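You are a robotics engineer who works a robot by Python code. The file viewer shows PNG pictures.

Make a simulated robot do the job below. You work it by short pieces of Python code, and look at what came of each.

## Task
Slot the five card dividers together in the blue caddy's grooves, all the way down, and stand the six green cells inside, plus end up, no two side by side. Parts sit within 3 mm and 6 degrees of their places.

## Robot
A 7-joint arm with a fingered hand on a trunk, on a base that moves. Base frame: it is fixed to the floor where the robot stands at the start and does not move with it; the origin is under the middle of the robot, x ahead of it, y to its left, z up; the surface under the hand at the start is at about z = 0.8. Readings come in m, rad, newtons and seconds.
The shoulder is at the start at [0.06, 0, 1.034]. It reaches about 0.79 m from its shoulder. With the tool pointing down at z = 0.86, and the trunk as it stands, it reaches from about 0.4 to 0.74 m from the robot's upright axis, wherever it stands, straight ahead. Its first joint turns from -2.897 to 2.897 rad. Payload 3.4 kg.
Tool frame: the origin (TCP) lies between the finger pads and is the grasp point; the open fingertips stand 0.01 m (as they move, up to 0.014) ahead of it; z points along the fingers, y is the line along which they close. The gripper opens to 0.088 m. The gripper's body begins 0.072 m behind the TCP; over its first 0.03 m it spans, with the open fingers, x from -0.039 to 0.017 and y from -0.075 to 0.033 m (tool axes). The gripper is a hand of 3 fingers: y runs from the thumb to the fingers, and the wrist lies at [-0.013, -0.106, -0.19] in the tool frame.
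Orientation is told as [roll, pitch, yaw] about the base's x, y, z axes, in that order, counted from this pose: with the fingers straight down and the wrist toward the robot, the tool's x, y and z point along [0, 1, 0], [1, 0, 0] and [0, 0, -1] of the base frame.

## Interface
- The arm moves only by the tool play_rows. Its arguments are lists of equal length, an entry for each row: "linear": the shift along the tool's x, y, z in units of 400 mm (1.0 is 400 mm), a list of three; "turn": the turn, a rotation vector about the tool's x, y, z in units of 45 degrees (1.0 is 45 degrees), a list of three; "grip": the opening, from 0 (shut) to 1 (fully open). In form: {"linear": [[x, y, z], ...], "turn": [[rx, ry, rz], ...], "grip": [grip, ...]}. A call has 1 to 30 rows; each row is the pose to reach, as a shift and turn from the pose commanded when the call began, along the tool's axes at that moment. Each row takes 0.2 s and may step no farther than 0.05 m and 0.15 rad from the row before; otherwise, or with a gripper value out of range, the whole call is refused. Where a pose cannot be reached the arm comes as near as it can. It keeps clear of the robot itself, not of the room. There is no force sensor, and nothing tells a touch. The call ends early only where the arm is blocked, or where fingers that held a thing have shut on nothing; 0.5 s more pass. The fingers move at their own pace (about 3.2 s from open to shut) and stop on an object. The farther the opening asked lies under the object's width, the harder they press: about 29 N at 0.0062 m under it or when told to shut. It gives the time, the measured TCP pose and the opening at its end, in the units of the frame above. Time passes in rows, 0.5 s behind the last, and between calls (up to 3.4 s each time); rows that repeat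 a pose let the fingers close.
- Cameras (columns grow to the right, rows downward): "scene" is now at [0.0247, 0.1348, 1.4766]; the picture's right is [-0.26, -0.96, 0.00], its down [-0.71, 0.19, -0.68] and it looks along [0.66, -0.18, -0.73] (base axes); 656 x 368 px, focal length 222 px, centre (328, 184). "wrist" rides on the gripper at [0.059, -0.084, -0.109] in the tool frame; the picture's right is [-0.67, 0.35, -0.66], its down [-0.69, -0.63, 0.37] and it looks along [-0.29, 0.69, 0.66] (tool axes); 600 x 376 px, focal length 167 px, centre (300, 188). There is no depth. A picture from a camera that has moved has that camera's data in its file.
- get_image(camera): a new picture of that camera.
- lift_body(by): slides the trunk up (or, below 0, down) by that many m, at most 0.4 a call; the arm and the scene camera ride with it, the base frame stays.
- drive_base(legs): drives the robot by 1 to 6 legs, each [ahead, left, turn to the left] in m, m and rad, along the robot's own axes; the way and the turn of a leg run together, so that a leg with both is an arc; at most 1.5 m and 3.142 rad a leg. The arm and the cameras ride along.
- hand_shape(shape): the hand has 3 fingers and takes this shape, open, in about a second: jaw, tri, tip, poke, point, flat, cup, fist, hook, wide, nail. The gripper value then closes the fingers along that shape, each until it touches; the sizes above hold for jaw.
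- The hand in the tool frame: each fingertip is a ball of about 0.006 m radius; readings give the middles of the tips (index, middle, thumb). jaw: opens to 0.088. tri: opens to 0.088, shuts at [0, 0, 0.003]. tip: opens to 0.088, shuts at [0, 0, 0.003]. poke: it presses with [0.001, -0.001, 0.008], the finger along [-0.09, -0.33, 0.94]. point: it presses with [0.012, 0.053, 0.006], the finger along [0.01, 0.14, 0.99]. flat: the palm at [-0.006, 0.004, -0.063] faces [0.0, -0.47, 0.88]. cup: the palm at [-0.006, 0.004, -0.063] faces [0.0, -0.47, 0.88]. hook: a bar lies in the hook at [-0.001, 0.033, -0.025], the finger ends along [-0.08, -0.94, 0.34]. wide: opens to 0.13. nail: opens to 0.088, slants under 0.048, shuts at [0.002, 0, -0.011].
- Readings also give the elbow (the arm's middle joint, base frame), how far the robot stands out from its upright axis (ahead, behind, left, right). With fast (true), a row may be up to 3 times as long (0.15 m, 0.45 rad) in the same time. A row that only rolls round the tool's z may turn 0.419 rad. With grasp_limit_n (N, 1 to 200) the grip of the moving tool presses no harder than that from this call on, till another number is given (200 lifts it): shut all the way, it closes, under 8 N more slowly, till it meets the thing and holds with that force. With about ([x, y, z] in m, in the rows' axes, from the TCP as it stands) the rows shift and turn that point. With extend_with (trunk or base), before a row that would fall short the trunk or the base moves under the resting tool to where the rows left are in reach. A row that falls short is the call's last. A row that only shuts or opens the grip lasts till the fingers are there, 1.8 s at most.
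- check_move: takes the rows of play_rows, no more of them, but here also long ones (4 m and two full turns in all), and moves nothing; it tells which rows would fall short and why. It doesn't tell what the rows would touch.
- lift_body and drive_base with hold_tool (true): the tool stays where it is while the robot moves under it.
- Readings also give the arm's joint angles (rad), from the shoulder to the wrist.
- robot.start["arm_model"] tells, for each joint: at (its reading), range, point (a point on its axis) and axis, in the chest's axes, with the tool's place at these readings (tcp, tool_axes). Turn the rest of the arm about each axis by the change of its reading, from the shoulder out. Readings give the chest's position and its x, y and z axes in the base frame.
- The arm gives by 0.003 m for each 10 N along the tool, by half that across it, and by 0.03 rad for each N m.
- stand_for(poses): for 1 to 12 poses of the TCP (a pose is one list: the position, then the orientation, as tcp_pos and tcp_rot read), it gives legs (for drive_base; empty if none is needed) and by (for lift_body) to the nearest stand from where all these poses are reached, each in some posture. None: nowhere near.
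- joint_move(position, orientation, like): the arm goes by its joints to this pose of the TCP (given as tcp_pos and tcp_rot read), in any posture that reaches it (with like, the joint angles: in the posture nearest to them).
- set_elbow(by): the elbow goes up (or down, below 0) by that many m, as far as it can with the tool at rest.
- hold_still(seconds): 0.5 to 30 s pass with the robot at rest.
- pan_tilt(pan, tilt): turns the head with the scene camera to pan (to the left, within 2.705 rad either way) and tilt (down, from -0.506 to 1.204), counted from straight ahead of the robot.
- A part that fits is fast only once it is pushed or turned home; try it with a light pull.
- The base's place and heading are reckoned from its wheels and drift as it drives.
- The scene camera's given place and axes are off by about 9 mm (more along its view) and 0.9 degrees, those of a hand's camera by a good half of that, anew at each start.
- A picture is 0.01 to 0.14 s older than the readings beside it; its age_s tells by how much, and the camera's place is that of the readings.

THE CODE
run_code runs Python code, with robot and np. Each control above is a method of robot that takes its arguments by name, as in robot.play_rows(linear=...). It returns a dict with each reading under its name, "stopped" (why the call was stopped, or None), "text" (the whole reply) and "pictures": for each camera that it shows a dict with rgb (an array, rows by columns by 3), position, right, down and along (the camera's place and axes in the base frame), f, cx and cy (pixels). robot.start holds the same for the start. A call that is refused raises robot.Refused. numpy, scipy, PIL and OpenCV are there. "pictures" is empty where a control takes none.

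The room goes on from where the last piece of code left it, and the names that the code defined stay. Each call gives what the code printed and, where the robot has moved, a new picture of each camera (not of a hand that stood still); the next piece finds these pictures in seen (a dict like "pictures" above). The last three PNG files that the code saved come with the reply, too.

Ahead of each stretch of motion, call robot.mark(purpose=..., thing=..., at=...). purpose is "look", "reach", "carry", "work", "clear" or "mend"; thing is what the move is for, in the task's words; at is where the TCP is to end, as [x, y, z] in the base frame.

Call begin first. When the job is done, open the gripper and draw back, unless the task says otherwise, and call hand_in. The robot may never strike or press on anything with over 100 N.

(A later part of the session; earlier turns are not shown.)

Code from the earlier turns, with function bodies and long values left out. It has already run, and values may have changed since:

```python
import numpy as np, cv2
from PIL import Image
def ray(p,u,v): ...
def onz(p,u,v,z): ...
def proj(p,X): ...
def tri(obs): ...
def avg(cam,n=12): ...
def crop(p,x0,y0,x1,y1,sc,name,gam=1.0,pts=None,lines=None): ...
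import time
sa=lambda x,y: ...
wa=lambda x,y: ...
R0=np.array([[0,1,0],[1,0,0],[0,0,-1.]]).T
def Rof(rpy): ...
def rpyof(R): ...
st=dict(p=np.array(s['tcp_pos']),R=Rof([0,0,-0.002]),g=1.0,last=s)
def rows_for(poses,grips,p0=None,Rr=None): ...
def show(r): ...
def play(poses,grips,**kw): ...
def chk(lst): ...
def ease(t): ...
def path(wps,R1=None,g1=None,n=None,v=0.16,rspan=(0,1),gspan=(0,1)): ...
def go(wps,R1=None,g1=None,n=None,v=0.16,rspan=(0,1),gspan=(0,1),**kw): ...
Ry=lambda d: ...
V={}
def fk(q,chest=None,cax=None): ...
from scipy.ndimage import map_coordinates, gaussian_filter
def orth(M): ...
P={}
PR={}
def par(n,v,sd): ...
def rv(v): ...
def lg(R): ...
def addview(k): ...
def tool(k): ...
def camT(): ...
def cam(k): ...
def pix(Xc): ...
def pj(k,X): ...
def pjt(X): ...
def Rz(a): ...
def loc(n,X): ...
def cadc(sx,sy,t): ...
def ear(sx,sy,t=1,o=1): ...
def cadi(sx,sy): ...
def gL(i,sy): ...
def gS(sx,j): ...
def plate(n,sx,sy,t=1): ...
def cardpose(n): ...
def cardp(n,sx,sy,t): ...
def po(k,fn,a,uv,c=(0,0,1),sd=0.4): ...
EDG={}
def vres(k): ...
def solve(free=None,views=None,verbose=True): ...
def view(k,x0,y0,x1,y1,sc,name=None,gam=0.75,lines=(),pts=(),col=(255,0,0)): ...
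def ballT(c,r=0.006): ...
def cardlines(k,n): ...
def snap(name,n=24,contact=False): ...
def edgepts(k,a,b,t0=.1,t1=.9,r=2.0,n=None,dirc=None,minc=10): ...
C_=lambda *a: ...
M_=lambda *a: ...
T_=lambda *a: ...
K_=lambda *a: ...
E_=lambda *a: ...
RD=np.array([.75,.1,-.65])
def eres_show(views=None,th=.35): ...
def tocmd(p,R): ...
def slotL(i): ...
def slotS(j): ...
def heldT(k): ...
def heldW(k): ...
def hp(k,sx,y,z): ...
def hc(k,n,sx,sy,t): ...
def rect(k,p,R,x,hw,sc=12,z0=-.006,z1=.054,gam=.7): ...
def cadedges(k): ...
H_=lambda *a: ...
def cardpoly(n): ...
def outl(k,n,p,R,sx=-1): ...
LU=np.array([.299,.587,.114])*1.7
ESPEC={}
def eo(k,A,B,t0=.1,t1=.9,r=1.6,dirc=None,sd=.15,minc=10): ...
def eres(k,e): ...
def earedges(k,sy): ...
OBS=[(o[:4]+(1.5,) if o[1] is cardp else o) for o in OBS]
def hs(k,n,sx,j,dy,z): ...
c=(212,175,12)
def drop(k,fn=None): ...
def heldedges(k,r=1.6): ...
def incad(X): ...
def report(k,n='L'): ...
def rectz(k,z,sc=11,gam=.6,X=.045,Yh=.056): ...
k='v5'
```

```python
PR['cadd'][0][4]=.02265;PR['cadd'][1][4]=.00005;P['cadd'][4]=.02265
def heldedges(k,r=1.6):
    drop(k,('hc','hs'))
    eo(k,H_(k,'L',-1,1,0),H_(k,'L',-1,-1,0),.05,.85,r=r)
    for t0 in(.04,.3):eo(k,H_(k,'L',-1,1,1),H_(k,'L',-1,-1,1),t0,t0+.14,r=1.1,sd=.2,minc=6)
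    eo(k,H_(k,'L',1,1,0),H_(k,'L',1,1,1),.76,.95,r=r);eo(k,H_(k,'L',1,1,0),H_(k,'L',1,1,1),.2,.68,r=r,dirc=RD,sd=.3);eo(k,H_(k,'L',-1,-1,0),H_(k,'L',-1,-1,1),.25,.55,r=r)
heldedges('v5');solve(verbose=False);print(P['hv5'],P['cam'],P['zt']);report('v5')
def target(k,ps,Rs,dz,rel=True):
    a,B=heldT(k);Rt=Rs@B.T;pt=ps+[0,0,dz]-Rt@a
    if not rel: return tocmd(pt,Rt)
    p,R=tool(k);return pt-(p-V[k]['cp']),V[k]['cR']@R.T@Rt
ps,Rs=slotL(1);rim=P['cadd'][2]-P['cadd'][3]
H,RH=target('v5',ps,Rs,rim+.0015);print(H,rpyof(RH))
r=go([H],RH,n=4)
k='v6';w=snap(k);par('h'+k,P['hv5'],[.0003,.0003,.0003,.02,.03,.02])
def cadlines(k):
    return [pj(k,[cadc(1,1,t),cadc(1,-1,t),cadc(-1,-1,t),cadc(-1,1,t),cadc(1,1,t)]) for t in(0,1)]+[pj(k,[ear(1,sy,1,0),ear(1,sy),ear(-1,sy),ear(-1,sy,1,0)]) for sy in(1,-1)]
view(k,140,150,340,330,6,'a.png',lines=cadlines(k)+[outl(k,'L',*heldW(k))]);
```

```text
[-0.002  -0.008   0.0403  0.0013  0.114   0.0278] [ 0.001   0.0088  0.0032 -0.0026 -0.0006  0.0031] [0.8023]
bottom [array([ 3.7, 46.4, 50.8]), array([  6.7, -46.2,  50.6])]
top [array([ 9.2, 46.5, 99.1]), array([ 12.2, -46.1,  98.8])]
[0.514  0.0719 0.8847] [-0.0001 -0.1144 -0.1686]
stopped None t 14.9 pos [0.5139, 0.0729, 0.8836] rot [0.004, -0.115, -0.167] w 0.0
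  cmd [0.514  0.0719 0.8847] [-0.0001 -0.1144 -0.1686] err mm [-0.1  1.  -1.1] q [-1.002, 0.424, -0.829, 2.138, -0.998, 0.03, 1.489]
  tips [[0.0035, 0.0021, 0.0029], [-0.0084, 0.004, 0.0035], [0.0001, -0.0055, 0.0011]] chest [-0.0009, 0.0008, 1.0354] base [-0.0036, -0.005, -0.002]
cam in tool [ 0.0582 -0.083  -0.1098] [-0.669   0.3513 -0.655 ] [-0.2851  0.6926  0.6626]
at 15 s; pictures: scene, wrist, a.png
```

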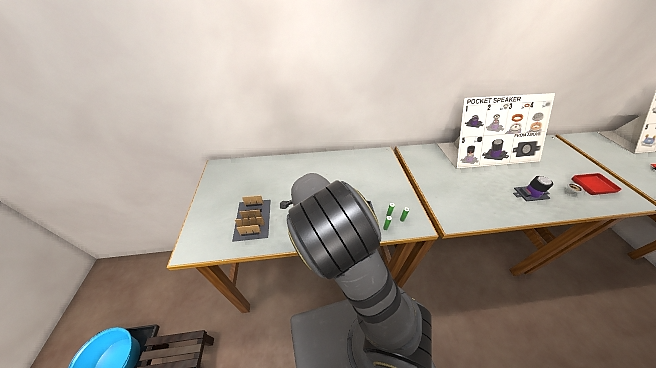

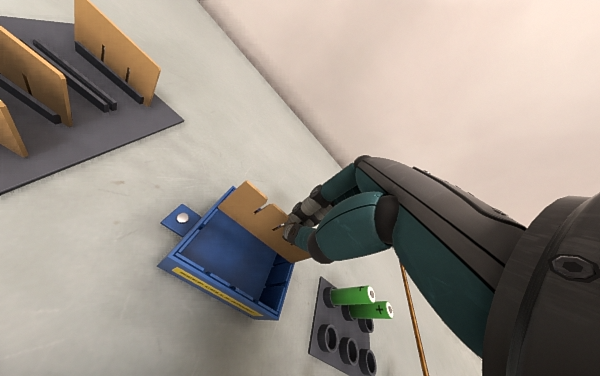

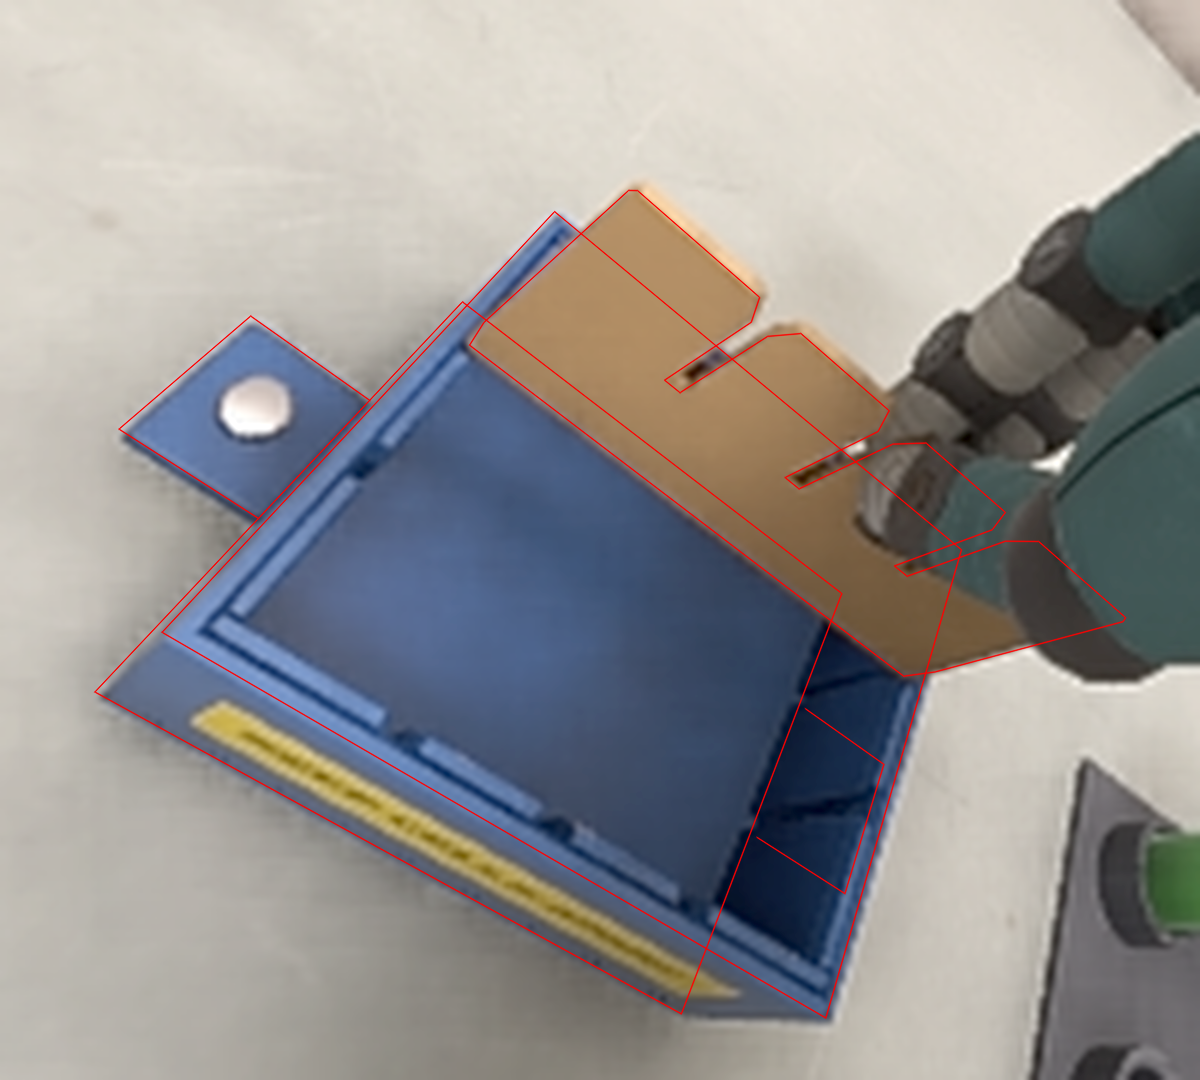

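```python
def cadedges(k,r=1.6,mat=True):
    eo(k,C_(-1,-1,1),C_(1,-1,1),.04,.55,r=r);eo(k,C_(-1,1,0),C_(1,1,0),.03,.3,r=r);eo(k,C_(-1,1,0),C_(-1,-1,0),.02,.25,r=r);eo(k,C_(-1,1,0),C_(-1,-1,0),.7,.97,r=r,sd=.25)
    eo(k,E_(-1,1,0),E_(1,1,0),r=r);eo(k,E_(1,1,1),E_(1,1,1,0),r=r);eo(k,E_(-1,1,0),E_(-1,1,0,0),r=r);eo(k,C_(1,1,0),C_(1,1,1),r=r);eo(k,C_(-1,-1,0),C_(-1,-1,1),.3,.9,r=r)
    if mat: eo(k,M_(-1,-1,0),M_(1,-1,0),.05,.95,r=r);eo(k,M_(1,-1,1),M_(1,1,1),.03,.25,r=r)
k='v6'
for r_ in(2.5,1.3):
    cadedges(k,r_);heldedges(k);solve(['V'+k,'h'+k],[k],False)
print(P['V'+k],P['h'+k],tool(k)[0]-V[k]['cp']);eres_show([k],.3);report(k)
view(k,205,175,317,280,11,'a.png');
```

```text
none ('v6', 'cadc', (-1, 1, 0), (-1, -1, 0), 0.7)
[ 0.0006  0.0002  0.0001  0.0001  0.0021 -0.0006] [-0.002  -0.008   0.0403  0.0051  0.1251  0.0332] [ 0.0005  0.0013 -0.001 ]
('v6', 'hc', ('v6', 'L', 1, 1, 0), ('v6', 'L', 1, 1, 1), 0.2) [-0.11 -0.39]
bottom [array([10.4, 47.5, 38.3]), array([ 10.5, -45.2,  37.6])]
top [array([11. , 47.1, 86.8]), array([ 11.1, -45.6,  86.2])]
at 15 s; pictures: a.png
```

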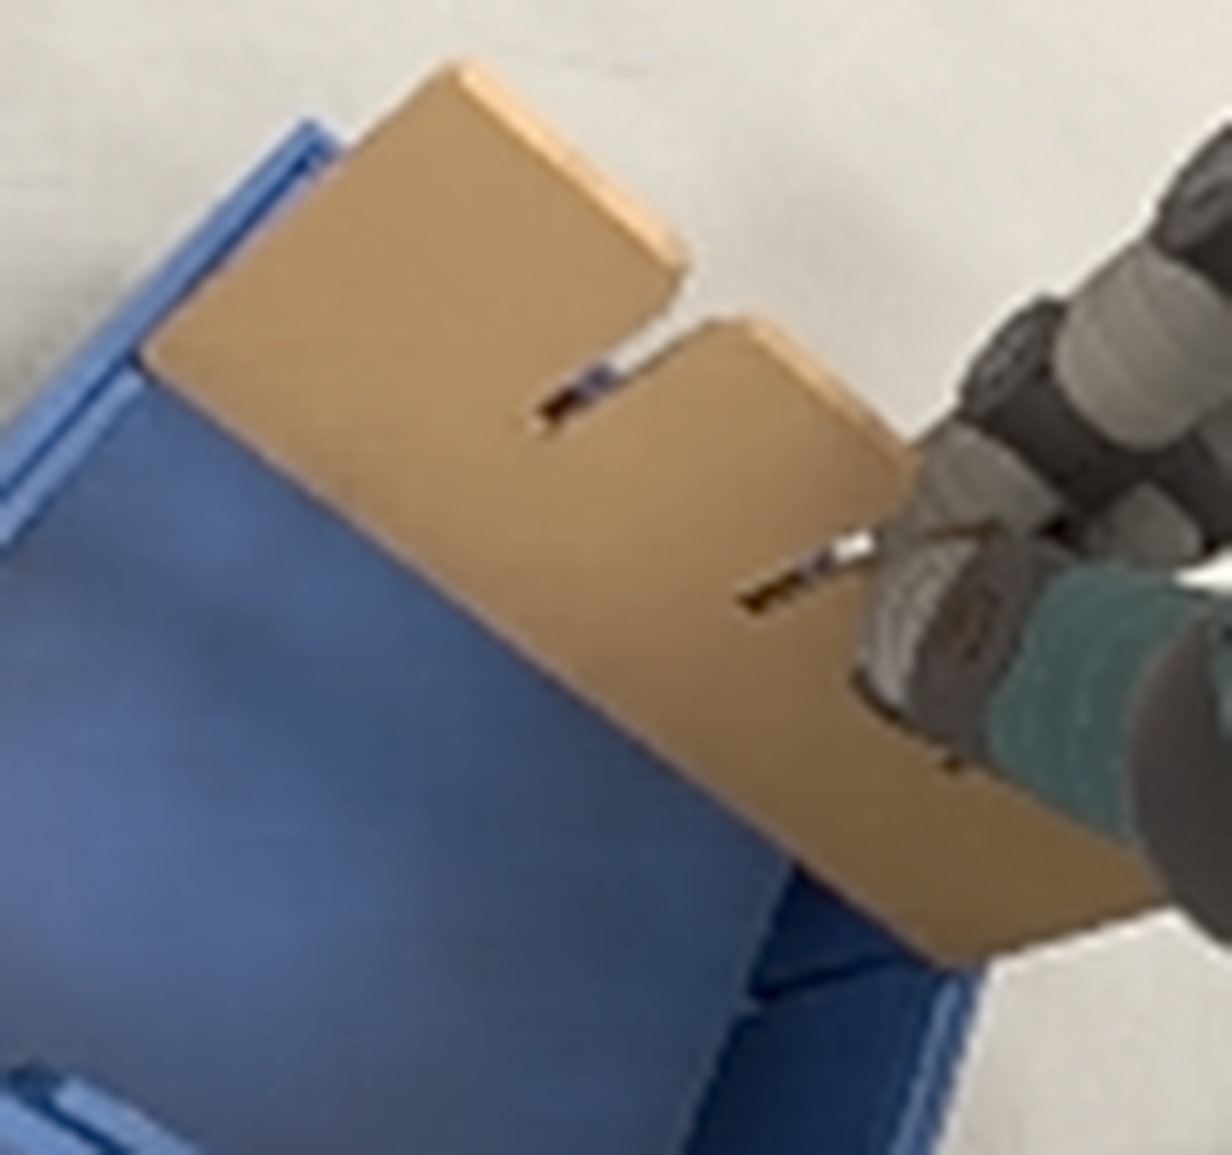

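```python
def blend(k,ps,Rs,dz,w=.6):
    a,A=target(k,ps,Rs,dz,True);b,B=target(k,ps,Rs,dz,False)
    return w*a+(1-w)*b,orth(w*A+(1-w)*B)
H,RH=blend('v6',ps,Rs,rim-.015);print(H,rpyof(RH))
r=go([H+[0,0,.013],H],RH,n=5,rspan=(0,.5))
def remeasure(k,k0,edges=None):
    w=snap(k,contact=True);par('h'+k,P['h'+k0],[.0004,.0005,.001,.03,.03,.03])
    for r_ in(2.5,1.3):
        cadedges(k,r_);heldedges(k,r_+.2);solve(['V'+k,'h'+k],[k],False)
    print(P['V'+k],P['h'+k],tool(k)[0]-V[k]['cp']);eres_show([k],.4);report(k)
    view(k,140,150,340,345,6,'a.png',lines=cadlines(k)[1:3]+[outl(k,'L',*heldW(k))]);
remeasure('v7','v6')
```

```text
[0.5144 0.0716 0.8694] [-0.0055 -0.1261 -0.1693]
stopped None t 16.3 pos [0.5151, 0.0729, 0.8676] rot [-0.005, -0.128, -0.165] w 0.0
  cmd [0.5144 0.0716 0.8694] [-0.0055 -0.1261 -0.1693] err mm [ 0.7  1.3 -1.8] q [-1.114, 0.559, -0.956, 2.143, -0.944, -0.073, 1.527]
  tips [[0.0035, 0.0021, 0.0029], [-0.0084, 0.004, 0.0035], [0.0001, -0.0055, 0.0011]] chest [-0.0009, 0.0008, 1.0354] base [-0.0036, -0.005, -0.002]
cam in tool [ 0.0577 -0.0836 -0.1091] [-0.6693  0.3486 -0.6562] [-0.2865  0.6938  0.6607]
[ 0.0008 -0.0007  0.0005 -0.0021  0.0015 -0.0017] [-0.0021 -0.0081  0.0401  0.001   0.1463  0.0329] [ 0.0014  0.0006 -0.0013]
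('v7', 'cadc', (-1, 1, 0), (1, 1, 0), 0.03) [0.07 1.78]
('v7', 'hc', ('v7', 'L', -1, -1, 0), ('v7', 'L', -1, -1, 1), 0.25) [ 1.01 -0.43]
bottom [array([11.6, 46.1, 22. ]), array([ 11.7, -46.6,  22.8])]
top [array([12.6, 46.5, 70.5]), array([ 12.6, -46.2,  71.3])]
at 16 s; pictures: scene, wrist, a.png
```

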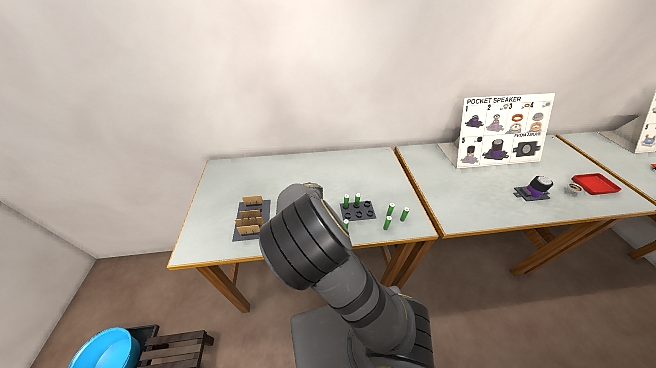

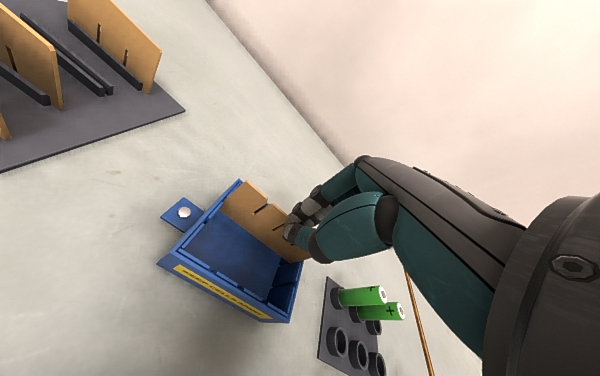

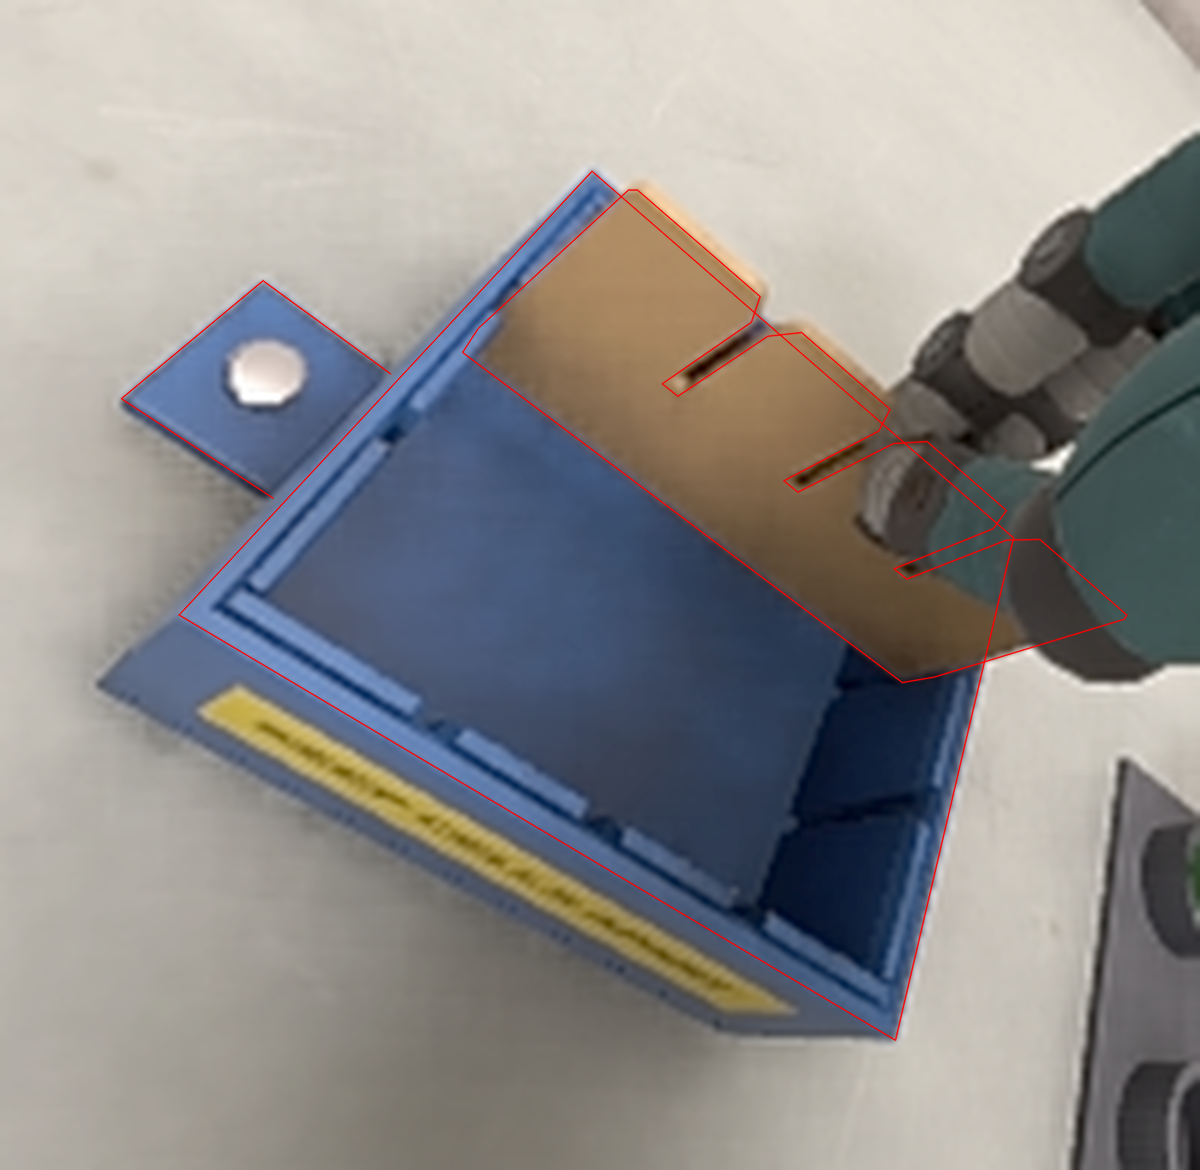

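```python
H=st['p']+Rs@[-.0009,0,-.0186]
robot.mark(purpose='work',thing='far long card divider',at=H.tolist())
r=go([H],n=5)
remeasure('v8','v7')
```

```text
stopped None t 17.9 pos [0.5147, 0.072, 0.8486] rot [-0.005, -0.128, -0.166] w 0.0002
  cmd [0.5136 0.0717 0.8508] [-0.0055 -0.1261 -0.1693] err mm [ 1.1  0.3 -2.2] q [-1.166, 0.686, -1.019, 2.147, -0.934, -0.169, 1.613]
  tips [[0.0061, 0.0019, 0.0027], [-0.0084, 0.004, 0.0035], [0.0001, -0.0055, 0.0011]] chest [-0.0009, 0.0009, 1.0356] base [-0.0036, -0.005, -0.002]
cam in tool [ 0.0589 -0.0827 -0.1112] [-0.6703  0.3486 -0.6551] [-0.2862  0.6931  0.6616]
[ 0.0007 -0.0002  0.0015 -0.0001  0.0027 -0.0015] [-0.0019 -0.0092  0.04   -0.0016  0.1281  0.0407] [ 0.0019  0.0002 -0.0007]
('v8', 'cadc', (-1, 1, 0), (1, 1, 0), 0.03) [0.   1.69]
('v8', 'ear', (-1, 1, 0), (1, 1, 0), 0.1) [-0.42 -0.4 ]
bottom [array([11.7, 46.8,  4. ]), array([ 12.4, -45.9,   4.9])]
top [array([11.9, 47.2, 52.5]), array([ 12.6, -45.5,  53.4])]
at 18 s; pictures: scene, wrist, a.png
```

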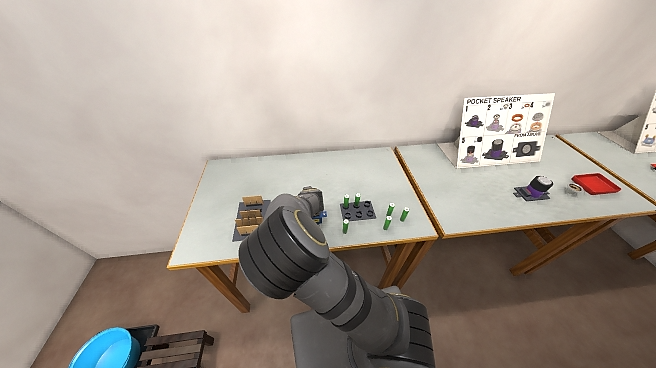

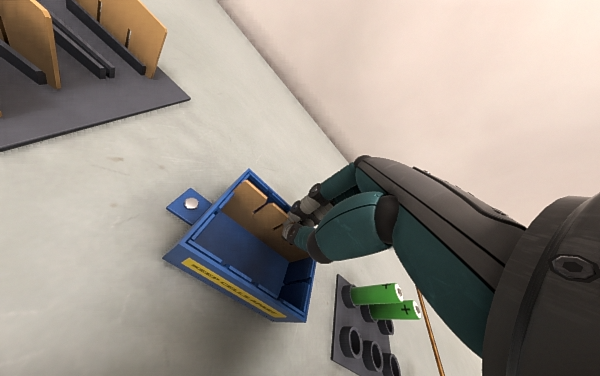

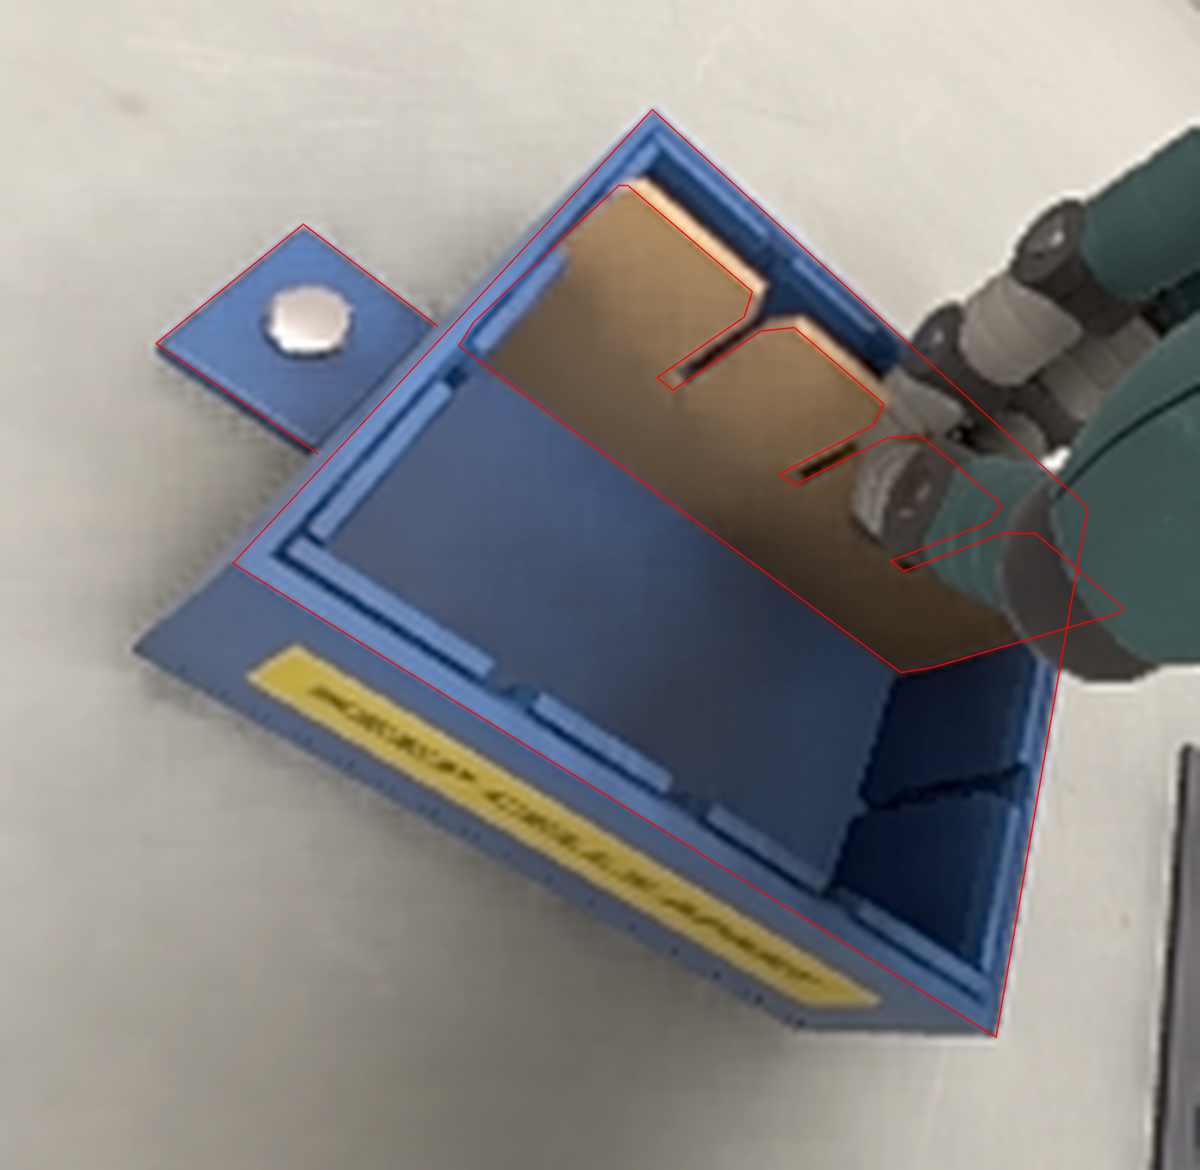

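```python
def rayT(uv):
    t,C=camT();f,cx,cy,_=P['K'];d=C@[(uv[0]-cx)/f,(uv[1]-cy)/f,1];return t,d/np.linalg.norm(d)
def onT(uv,ax,val): t,d=rayT(uv);return t+d*(val-t[ax])/d[ax]
for nm,uv in {'DIP shut':(260+440/12,180+320/12),'PIP shut':(260+665/12,180+125/12),'thumb IP shut':(260+392/12,180+630/12),'DIP 17':(195+945/9,160+338/9),'PIP 17':(195+1110/9,160+192/9),'thumb IP 17':(195+845/9,160+735/9),'DIP 88':(230+405/5,130+245/5),'PIP 88':(230+472/5,130+212/5),'thumb IP 88':(230+222/5,130+722/5)}.items():
    print(nm,[np.round(onT(uv,0,x)*1000,1) for x in(.008,.011,.014,.017)])
print(st['last']['text'])
for k in('v7','v8'):EDG.pop((k,'cadc',(-1,1,0),(1,1,0),0.03),None)
Image.fromarray(np.vstack([view(k,0,0,200,190,3,lines=sum([cardlines(k,n) for n in('L1','S2','S3')],[])) for k in('v5','v6')])).save('a.png')
```

```text
DIP shut [array([ 8. , 15. , -2.3]), array([11. ,  9.7, -8.3]), array([ 14. ,   4.4, -14.4]), array([ 17. ,  -0.9, -20.5])]
PIP shut [array([  8. ,  27. , -20.3]), array([ 11. ,  21. , -25.3]), array([ 14. ,  15.1, -30.4]), array([ 17. ,   9.1, -35.4])]
thumb IP shut [array([  8. , -15.6, -15. ]), array([ 11. , -19.1, -20.3]), array([ 14. , -22.6, -25.7]), array([ 17. , -26.1, -31. ])]
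DIP 17 [array([ 8. , 28. ,  0.2]), array([11. , 22. , -6.1]), array([ 14. ,  15.9, -12.3]), array([ 17. ,   9.9, -18.5])]
PIP 17 [array([  8. ,  41. , -18.5]), array([ 11. ,  34.2, -23.7]), array([ 14. ,  27.4, -28.8]), array([ 17. ,  20.6, -33.9])]
thumb IP 17 [array([  8. , -23.2, -15.5]), array([ 11. , -26.2, -20.8]), array([ 14. , -29.2, -26.2]), array([ 17. , -32.3, -31.5])]
DIP 88 [array([ 8. , 55.3, -2.9]), array([11. , 47.6, -8.9]), array([ 14.,  40., -15.]), array([ 17. ,  32.3, -21. ])]
PIP 88 [array([  8. ,  52.8, -22.1]), array([ 11. ,  45.3, -27. ]), array([ 14. ,  37.8, -32. ]), array([ 17. ,  30.3, -36.9])]
thumb IP 88 [array([  8. , -45. , -16.1]), array([ 11. , -46.7, -21.4]), array([ 14. , -48.5, -26.6]), array([ 17. , -50.3, -31.9])]
time_s: 17.9
tcp_pos: [0.5147, 0.072, 0.8486]
tcp_rot: [-0.005, -0.128, -0.166]
width: 0.0002
shape: jaw
fingertips: [[0.0061, 0.0019, 0.0027], [-0.0084, 0.004, 0.0035], [0.0001, -0.0055, 0.0011]]
joint angles: [-1.166, 0.686, -1.019, 2.147, -0.934, -0.169, 1.613]
elbow: [0.1564, 0.1538, 1.2227]
joints allow a turn about the tool's z of: [2.967, -6.283]
trunk travel left (down, up): [-0.507, 0.083]
robot x, y, heading: [-0.0036, -0.005, -0.002]
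stands out: [0.549, 0.245, 0.24, 0.237]
chest position: [-0.0009, 0.0009, 1.0356]
chest axes: [[1.0, 0.0, 0.0001], [0.0, 1.0, -0.0005], [-0.0001, 0.0005, 1.0]]
head pan, tilt: [-0.267, 0.822]
at 18 s; pictures: a.png
```

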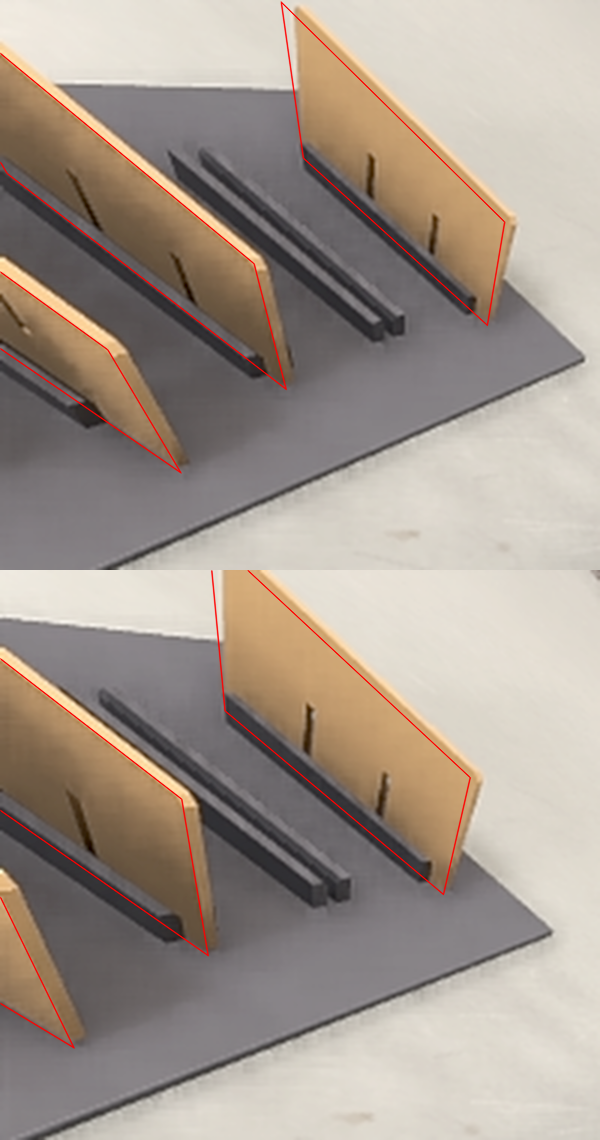

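```python
def cadedges(k,r=1.6,mat=True):
    o=incad(cam(k)[0]);tl=0 if o[1]>P['cadd'][1] else 1
    drop(k,('cadc','ear','plate'))
    eo(k,C_(-1,-1,1),C_(1,-1,1),.04,.5,r=r);eo(k,C_(-1,1,tl),C_(1,1,tl),.03,.28,r=r);eo(k,C_(-1,1,0),C_(-1,-1,0),.02,.25,r=r);eo(k,C_(-1,1,0),C_(-1,-1,0),.7,.97,r=r,sd=.25)
    eo(k,E_(-1,1,1),E_(1,1,1),r=r);eo(k,E_(1,1,1),E_(1,1,1,0),r=r);eo(k,E_(-1,1,0),E_(-1,1,0,0),r=r);eo(k,C_(-1,-1,0),C_(-1,-1,1),.3,.9,r=r)
    if tl==0: eo(k,C_(1,1,0),C_(1,1,1),r=r)
    else: eo(k,C_(-1,1,1),C_(1,1,1),.7,.97,r=r)
    if mat: eo(k,M_(-1,-1,0),M_(1,-1,0),.05,.95,r=r);eo(k,M_(1,-1,1),M_(1,1,1),.03,.25,r=r)
for k in('v5','v6','v7','v8'):cadedges(k,1.4)
EDG.pop(('v7', 'hc', ('v7', 'L', -1, -1, 0), ('v7', 'L', -1, -1, 1), 0.25))
t=time.time();solve(verbose=False);print(time.time()-t)
for n in('cam','zt','cad','card','cadd','off','L1','hv5','hv8'):print(n,P[n])
for k in('v1','v2','v3','v4','v5','v6','v7','v8'):print(k,np.round((tool(k)[0]-V[k]['cp'])*1000,1),lg(tool(k)[1]@V[k]['cR'].T))
report('v8')
def grasppose(p,R,h):
    h=np.array(h);B=R0@rv(h[3:]);a=np.array([0,h[0],0.003])-B@[0,h[1],h[2]];Rt=R@B.T;return tocmd(p-Rt@a,Rt)
G,RG=grasppose(*cardpose('L1'),[-.0008,-.0095,.0408,0,.12,.02]);print(G,rpyof(RG))
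p0=st['p'].copy()
robot.mark(purpose='clear',thing='far long card divider',at=(p0+[-.001,0,.03]).tolist())
r=play([(p0,st['R'])],[0.115])
robot.mark(purpose='reach',thing='near long card divider',at=G.tolist())
r=go([p0+[-.0015,0,.02],p0+[-.003,.03,.04],G+[0,-.03,.04],G+[0,0,.02]],RG,n=10)
w=snap('v9');k='v9'
view(k,130,110,420,376,4,'a.png',lines=sum([cardlines(k,n) for n in('S1','L1','S2','S3')],[])+cadlines(k)[1:3]+[outl(k,'L',*slotL(1))]);
```

```text
none ('v5', 'cadc', (-1, 1, 0), (-1, -1, 0), 0.7)
7.229779481887817
cam [ 0.0009  0.0089  0.0034 -0.0025 -0.0013  0.0031]
zt [0.8021]
cad [ 0.5028  0.0819 -0.1343]
card [0.0463 0.035  0.0485 0.0011]
cadd [0.0383 0.0496 0.0379 0.0046 0.0226 0.0053 0.0118 0.022  0.0029]
off [-0.0002  0.0002 -0.0004  0.0012 -0.0001  0.002 ]
L1 [ 0.5076  0.2831 -0.1341  0.0003]
hv5 [-0.0019 -0.0079  0.0404  0.0006  0.1145  0.0279]
hv8 [-0.0019 -0.0091  0.0401 -0.0013  0.1282  0.0417]
v1 [0.  0.5 0.9] [ 0.0047 -0.0024  0.0026]
v2 [-1.3 -1.  -1.1] [-0.0016 -0.0009  0.0018]
v3 [-0.8  0.  -1.7] [0.001  0.0018 0.0021]
v4 [ 0.8 -0.7 -1. ] [0.0005 0.0005 0.0041]
v5 [0.5 0.6 0.4] [0.0006 0.0001 0.0061]
v6 [ 0.3  1.4 -1. ] [0.0042 0.0006 0.0016]
v7 [ 1.2  0.7 -1.4] [-0.0015 -0.0008  0.003 ]
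v8 [ 1.6  0.3 -0.7] [0.0001 0.0002 0.0019]
bottom [array([11.6, 46.8,  4.2]), array([ 12.4, -45.8,   5.1])]
top [array([11.8, 47.3, 52.7]), array([ 12.5, -45.4,  53.6])]
[0.507  0.2734 0.849 ] [ 0.     -0.1198 -0.156 ]
stopped None t 19.4 pos [0.5145, 0.0717, 0.8485] rot [-0.005, -0.128, -0.165] w 0.0096
  cmd [0.5136 0.0717 0.8508] [-0.0055 -0.1261 -0.1693] err mm [ 0.9  0.  -2.3] q [-1.166, 0.688, -1.021, 2.149, -0.932, -0.171, 1.611]
  tips [[0.0051, 0.0102, 0.003], [-0.0082, 0.0109, 0.0039], [-0.0004, -0.0104, 0.003]] chest [-0.001, 0.0009, 1.0356] base [-0.0036, -0.005, -0.002]
stopped None t 21.9 pos [0.5057, 0.2742, 0.8677] rot [-0.004, -0.12, -0.151] w 0.0098
  cmd [0.507  0.2734 0.869 ] [ 0.     -0.1198 -0.156 ] err mm [-1.3  0.8 -1.3] q [-1.107, 0.651, -0.476, 1.73, -0.791, 0.45, 1.599]
  tips [[0.0043, 0.0111, 0.003], [-0.0082, 0.0109, 0.0039], [-0.0004, -0.0104, 0.003]] chest [-0.0003, -0.0001, 1.0344] base [-0.0036, -0.005, -0.002]
cam in tool [ 0.0572 -0.0833 -0.1083] [-0.671   0.3483 -0.6546] [-0.2846  0.6942  0.6611]
at 22 s; pictures: scene, wrist, a.png
```

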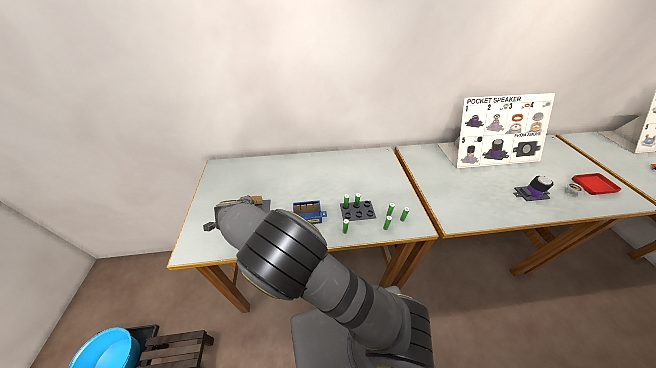

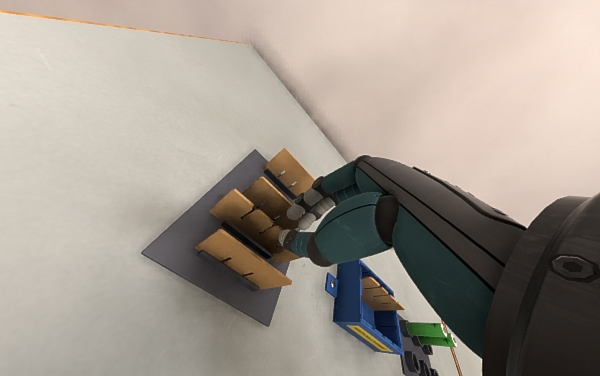

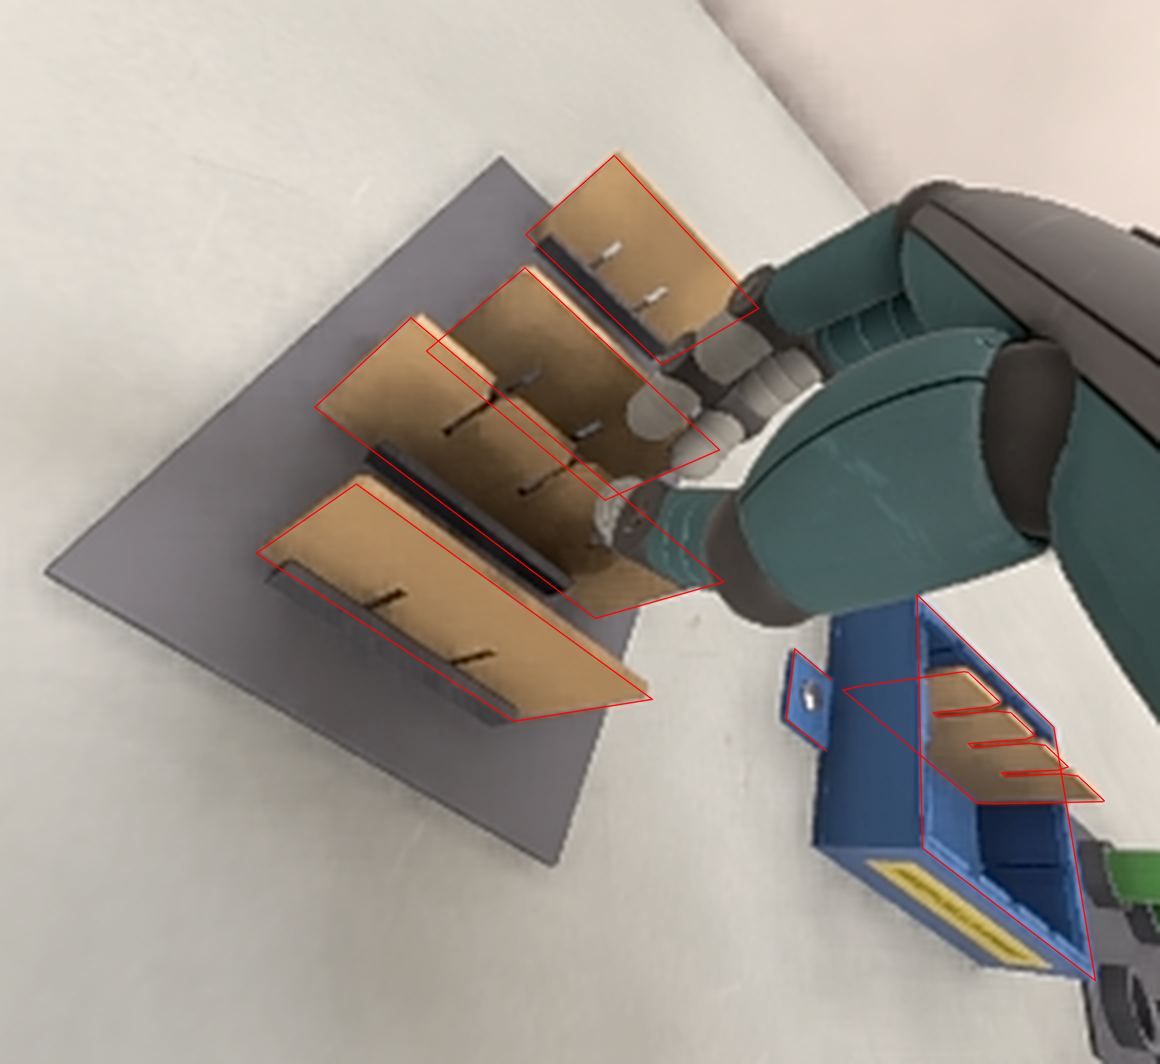

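```python
def rackedges(k,r=1.6):
    drop(k,('cadc','ear','plate'))
    eo(k,M_(-1,1,0),M_(1,1,0),.1,.95,r=r);eo(k,M_(1,1,1),M_(1,-1,1),.02,.2,r=r);eo(k,M_(-1,1,0),M_(-1,-1,0),.05,.95,r=r)
    eo(k,C_(1,1,0),C_(-1,1,0),.72,.97,r=r);eo(k,C_(1,1,0),C_(-1,1,0),.1,.28,r=r);eo(k,C_(1,1,1),C_(1,-1,1),.2,.9,r=r);eo(k,E_(-1,1,0),E_(1,1,0),r=r);eo(k,E_(1,1,1),E_(1,1,1,0),r=r)
def fitrack(k):
    for r_ in(2.5,1.3):rackedges(k,r_);solve(['V'+k],[k],False)
    print('tool-cmd',np.round((tool(k)[0]-V[k]['cp'])*1000,1));eres_show([k],.4)
fitrack('v9')
e=tool('v9')[0]-V['v9']['cp']-P['off'][:3]
assert abs(e).max()<.002
G2=G-.6*e
po_,gr=path([G2],RG,n=4)
r=play(po_+[po_[-1]],gr+[0],grasp_limit_n=18)
snap('v10',8,True)
ps,Rs=slotL(-1)
hh=[-.002,-.0093,.0408,0,.12,.025]
T,_=grasppose(ps,Rs,hh);H,RH=grasppose(ps+[0,0,rim+.006],Rs,hh)
robot.mark(purpose='carry',thing='near long card divider',at=T.tolist())
p0=st['p'].copy()
r=go([p0+[0,0,0.018],p0+[-0.003,-0.02,0.048],H+[0.003,0.04,0.012],H],RH,n=12)
k='v11';snap(k);par('h'+k,hh,[.0005,.0015,.001,.03,.06,.04])
view(k,140,150,340,345,6,'a.png',lines=cadlines(k)[1:3]+[outl(k,'L',*heldW(k))]);
```

```text
tool-cmd [-0.8  0.3 -1.2]
stopped None t 24.2 pos [0.5068, 0.2732, 0.8462] rot [-0.003, -0.12, -0.149] w 0.0
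  cmd [0.5073 0.2734 0.8495] [ 0.     -0.1198 -0.156 ] err mm [-0.5 -0.2 -3.3] q [-1.122, 0.709, -0.499, 1.73, -0.805, 0.405, 1.651]
  tips [[0.0026, 0.0047, 0.0032], [-0.0103, 0.005, 0.0026], [-0.0011, -0.0048, 0.0019]] chest [-0.0003, -0.0001, 1.0344] base [-0.0036, -0.005, -0.002]
cam in tool [ 0.0577 -0.0828 -0.1111] [-0.671   0.3485 -0.6544] [-0.2845  0.6941  0.6612]
stopped None t 27.2 pos [0.495, 0.0749, 0.8883] rot [0.0, -0.122, -0.158] w 0.0
  cmd [0.4921 0.0737 0.8904] [ 0.0003 -0.1201 -0.1612] err mm [ 2.9  1.2 -2.1] q [-1.213, 0.4, -1.019, 2.222, -1.197, 0.012, 1.707]
  tips [[0.0027, 0.0037, 0.0026], [-0.0081, 0.0035, 0.0035], [-0.0001, -0.0054, 0.0019]] chest [-0.0003, -0.0003, 1.0344] base [-0.0036, -0.005, -0.002]
cam in tool [ 0.0584 -0.0835 -0.1104] [-0.6699  0.3474 -0.6561] [-0.2862  0.6944  0.6601]
at 27 s; pictures: scene, wrist, a.png
```

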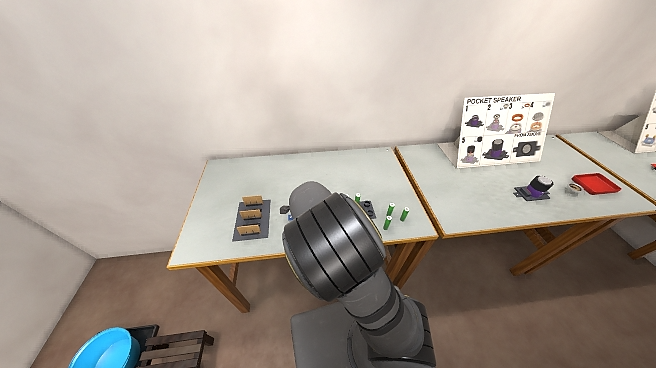

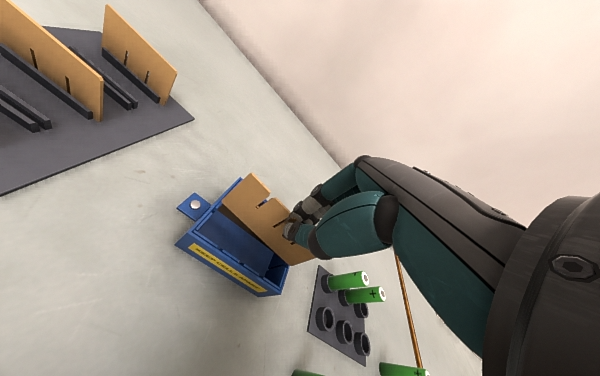

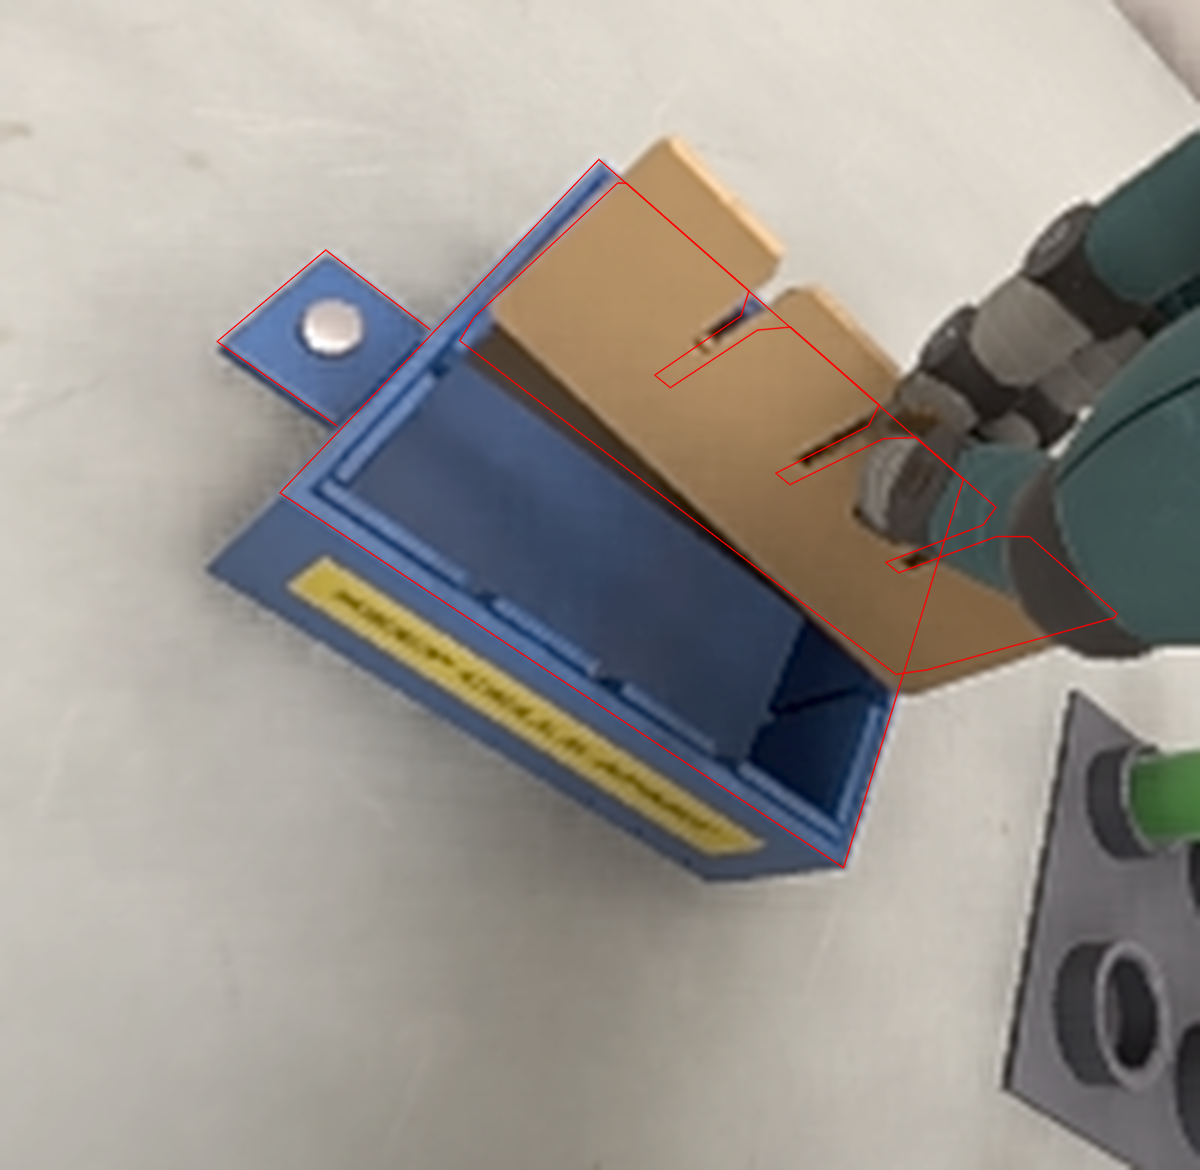

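```python
k='v11';c=(140,150,6)
par('h'+k,[-.0017,-.0093,.040,0,.12,-.1],[.0006,.0015,.0015,.05,.08,.1])
def initheld(k,n,pts,c):
    global OBS
    for a,uv in pts:po(k,hc,(k,n)+a,uv,c,.7)
    solve(['h'+k],[k],False);OBS=[o for o in OBS if not(o[0]==k and o[1] is hc)];print('init',P['h'+k])
initheld(k,'L',[((0,1,1),(669,134)),((-1,.98,0),(488,310)),((-1,-.98,0),(902,697))],c)
for r_ in(2.2,1.3):
    cadedges(k,r_);heldedges(k,r_+.2);solve(['V'+k,'h'+k],[k],r_<2)
print(tool(k)[0]-V[k]['cp']);eres_show([k],.3);report(k)
view(k,205,165,325,280,10,'a.png',lines=[outl(k,'L',*heldW(k))]);
view('v10',205,165,325,280,10,'b.png',lines=[outl(k,'L',*heldW(k))]);
```

```text
init [-0.0016 -0.0093  0.0379 -0.009   0.1533 -0.0815]
cost 23.880570500347826 80
Vv11 [-0.0009  0.0005  0.0014 -0.0003  0.0003 -0.0016] +- [0.0001 0.0001 0.0002 0.0013 0.0012 0.0009]
hv11 [-0.0014 -0.0096  0.038  -0.0028  0.1642 -0.0757] +- [0.0004 0.0001 0.0004 0.0077 0.0059 0.0058]
[ 0.002   0.0017 -0.0007]
('v11', 'cadc', (-1, 1, 0), (1, 1, 0), 0.03) [0.05 0.86]
bottom [array([-4.7, 48.2, 46.5]), array([-14. , -44. ,  46.5])]
top [array([-2.6, 48. , 94.9]), array([-12. , -44.2,  95. ])]
at 27 s; pictures: a.png, b.png
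```

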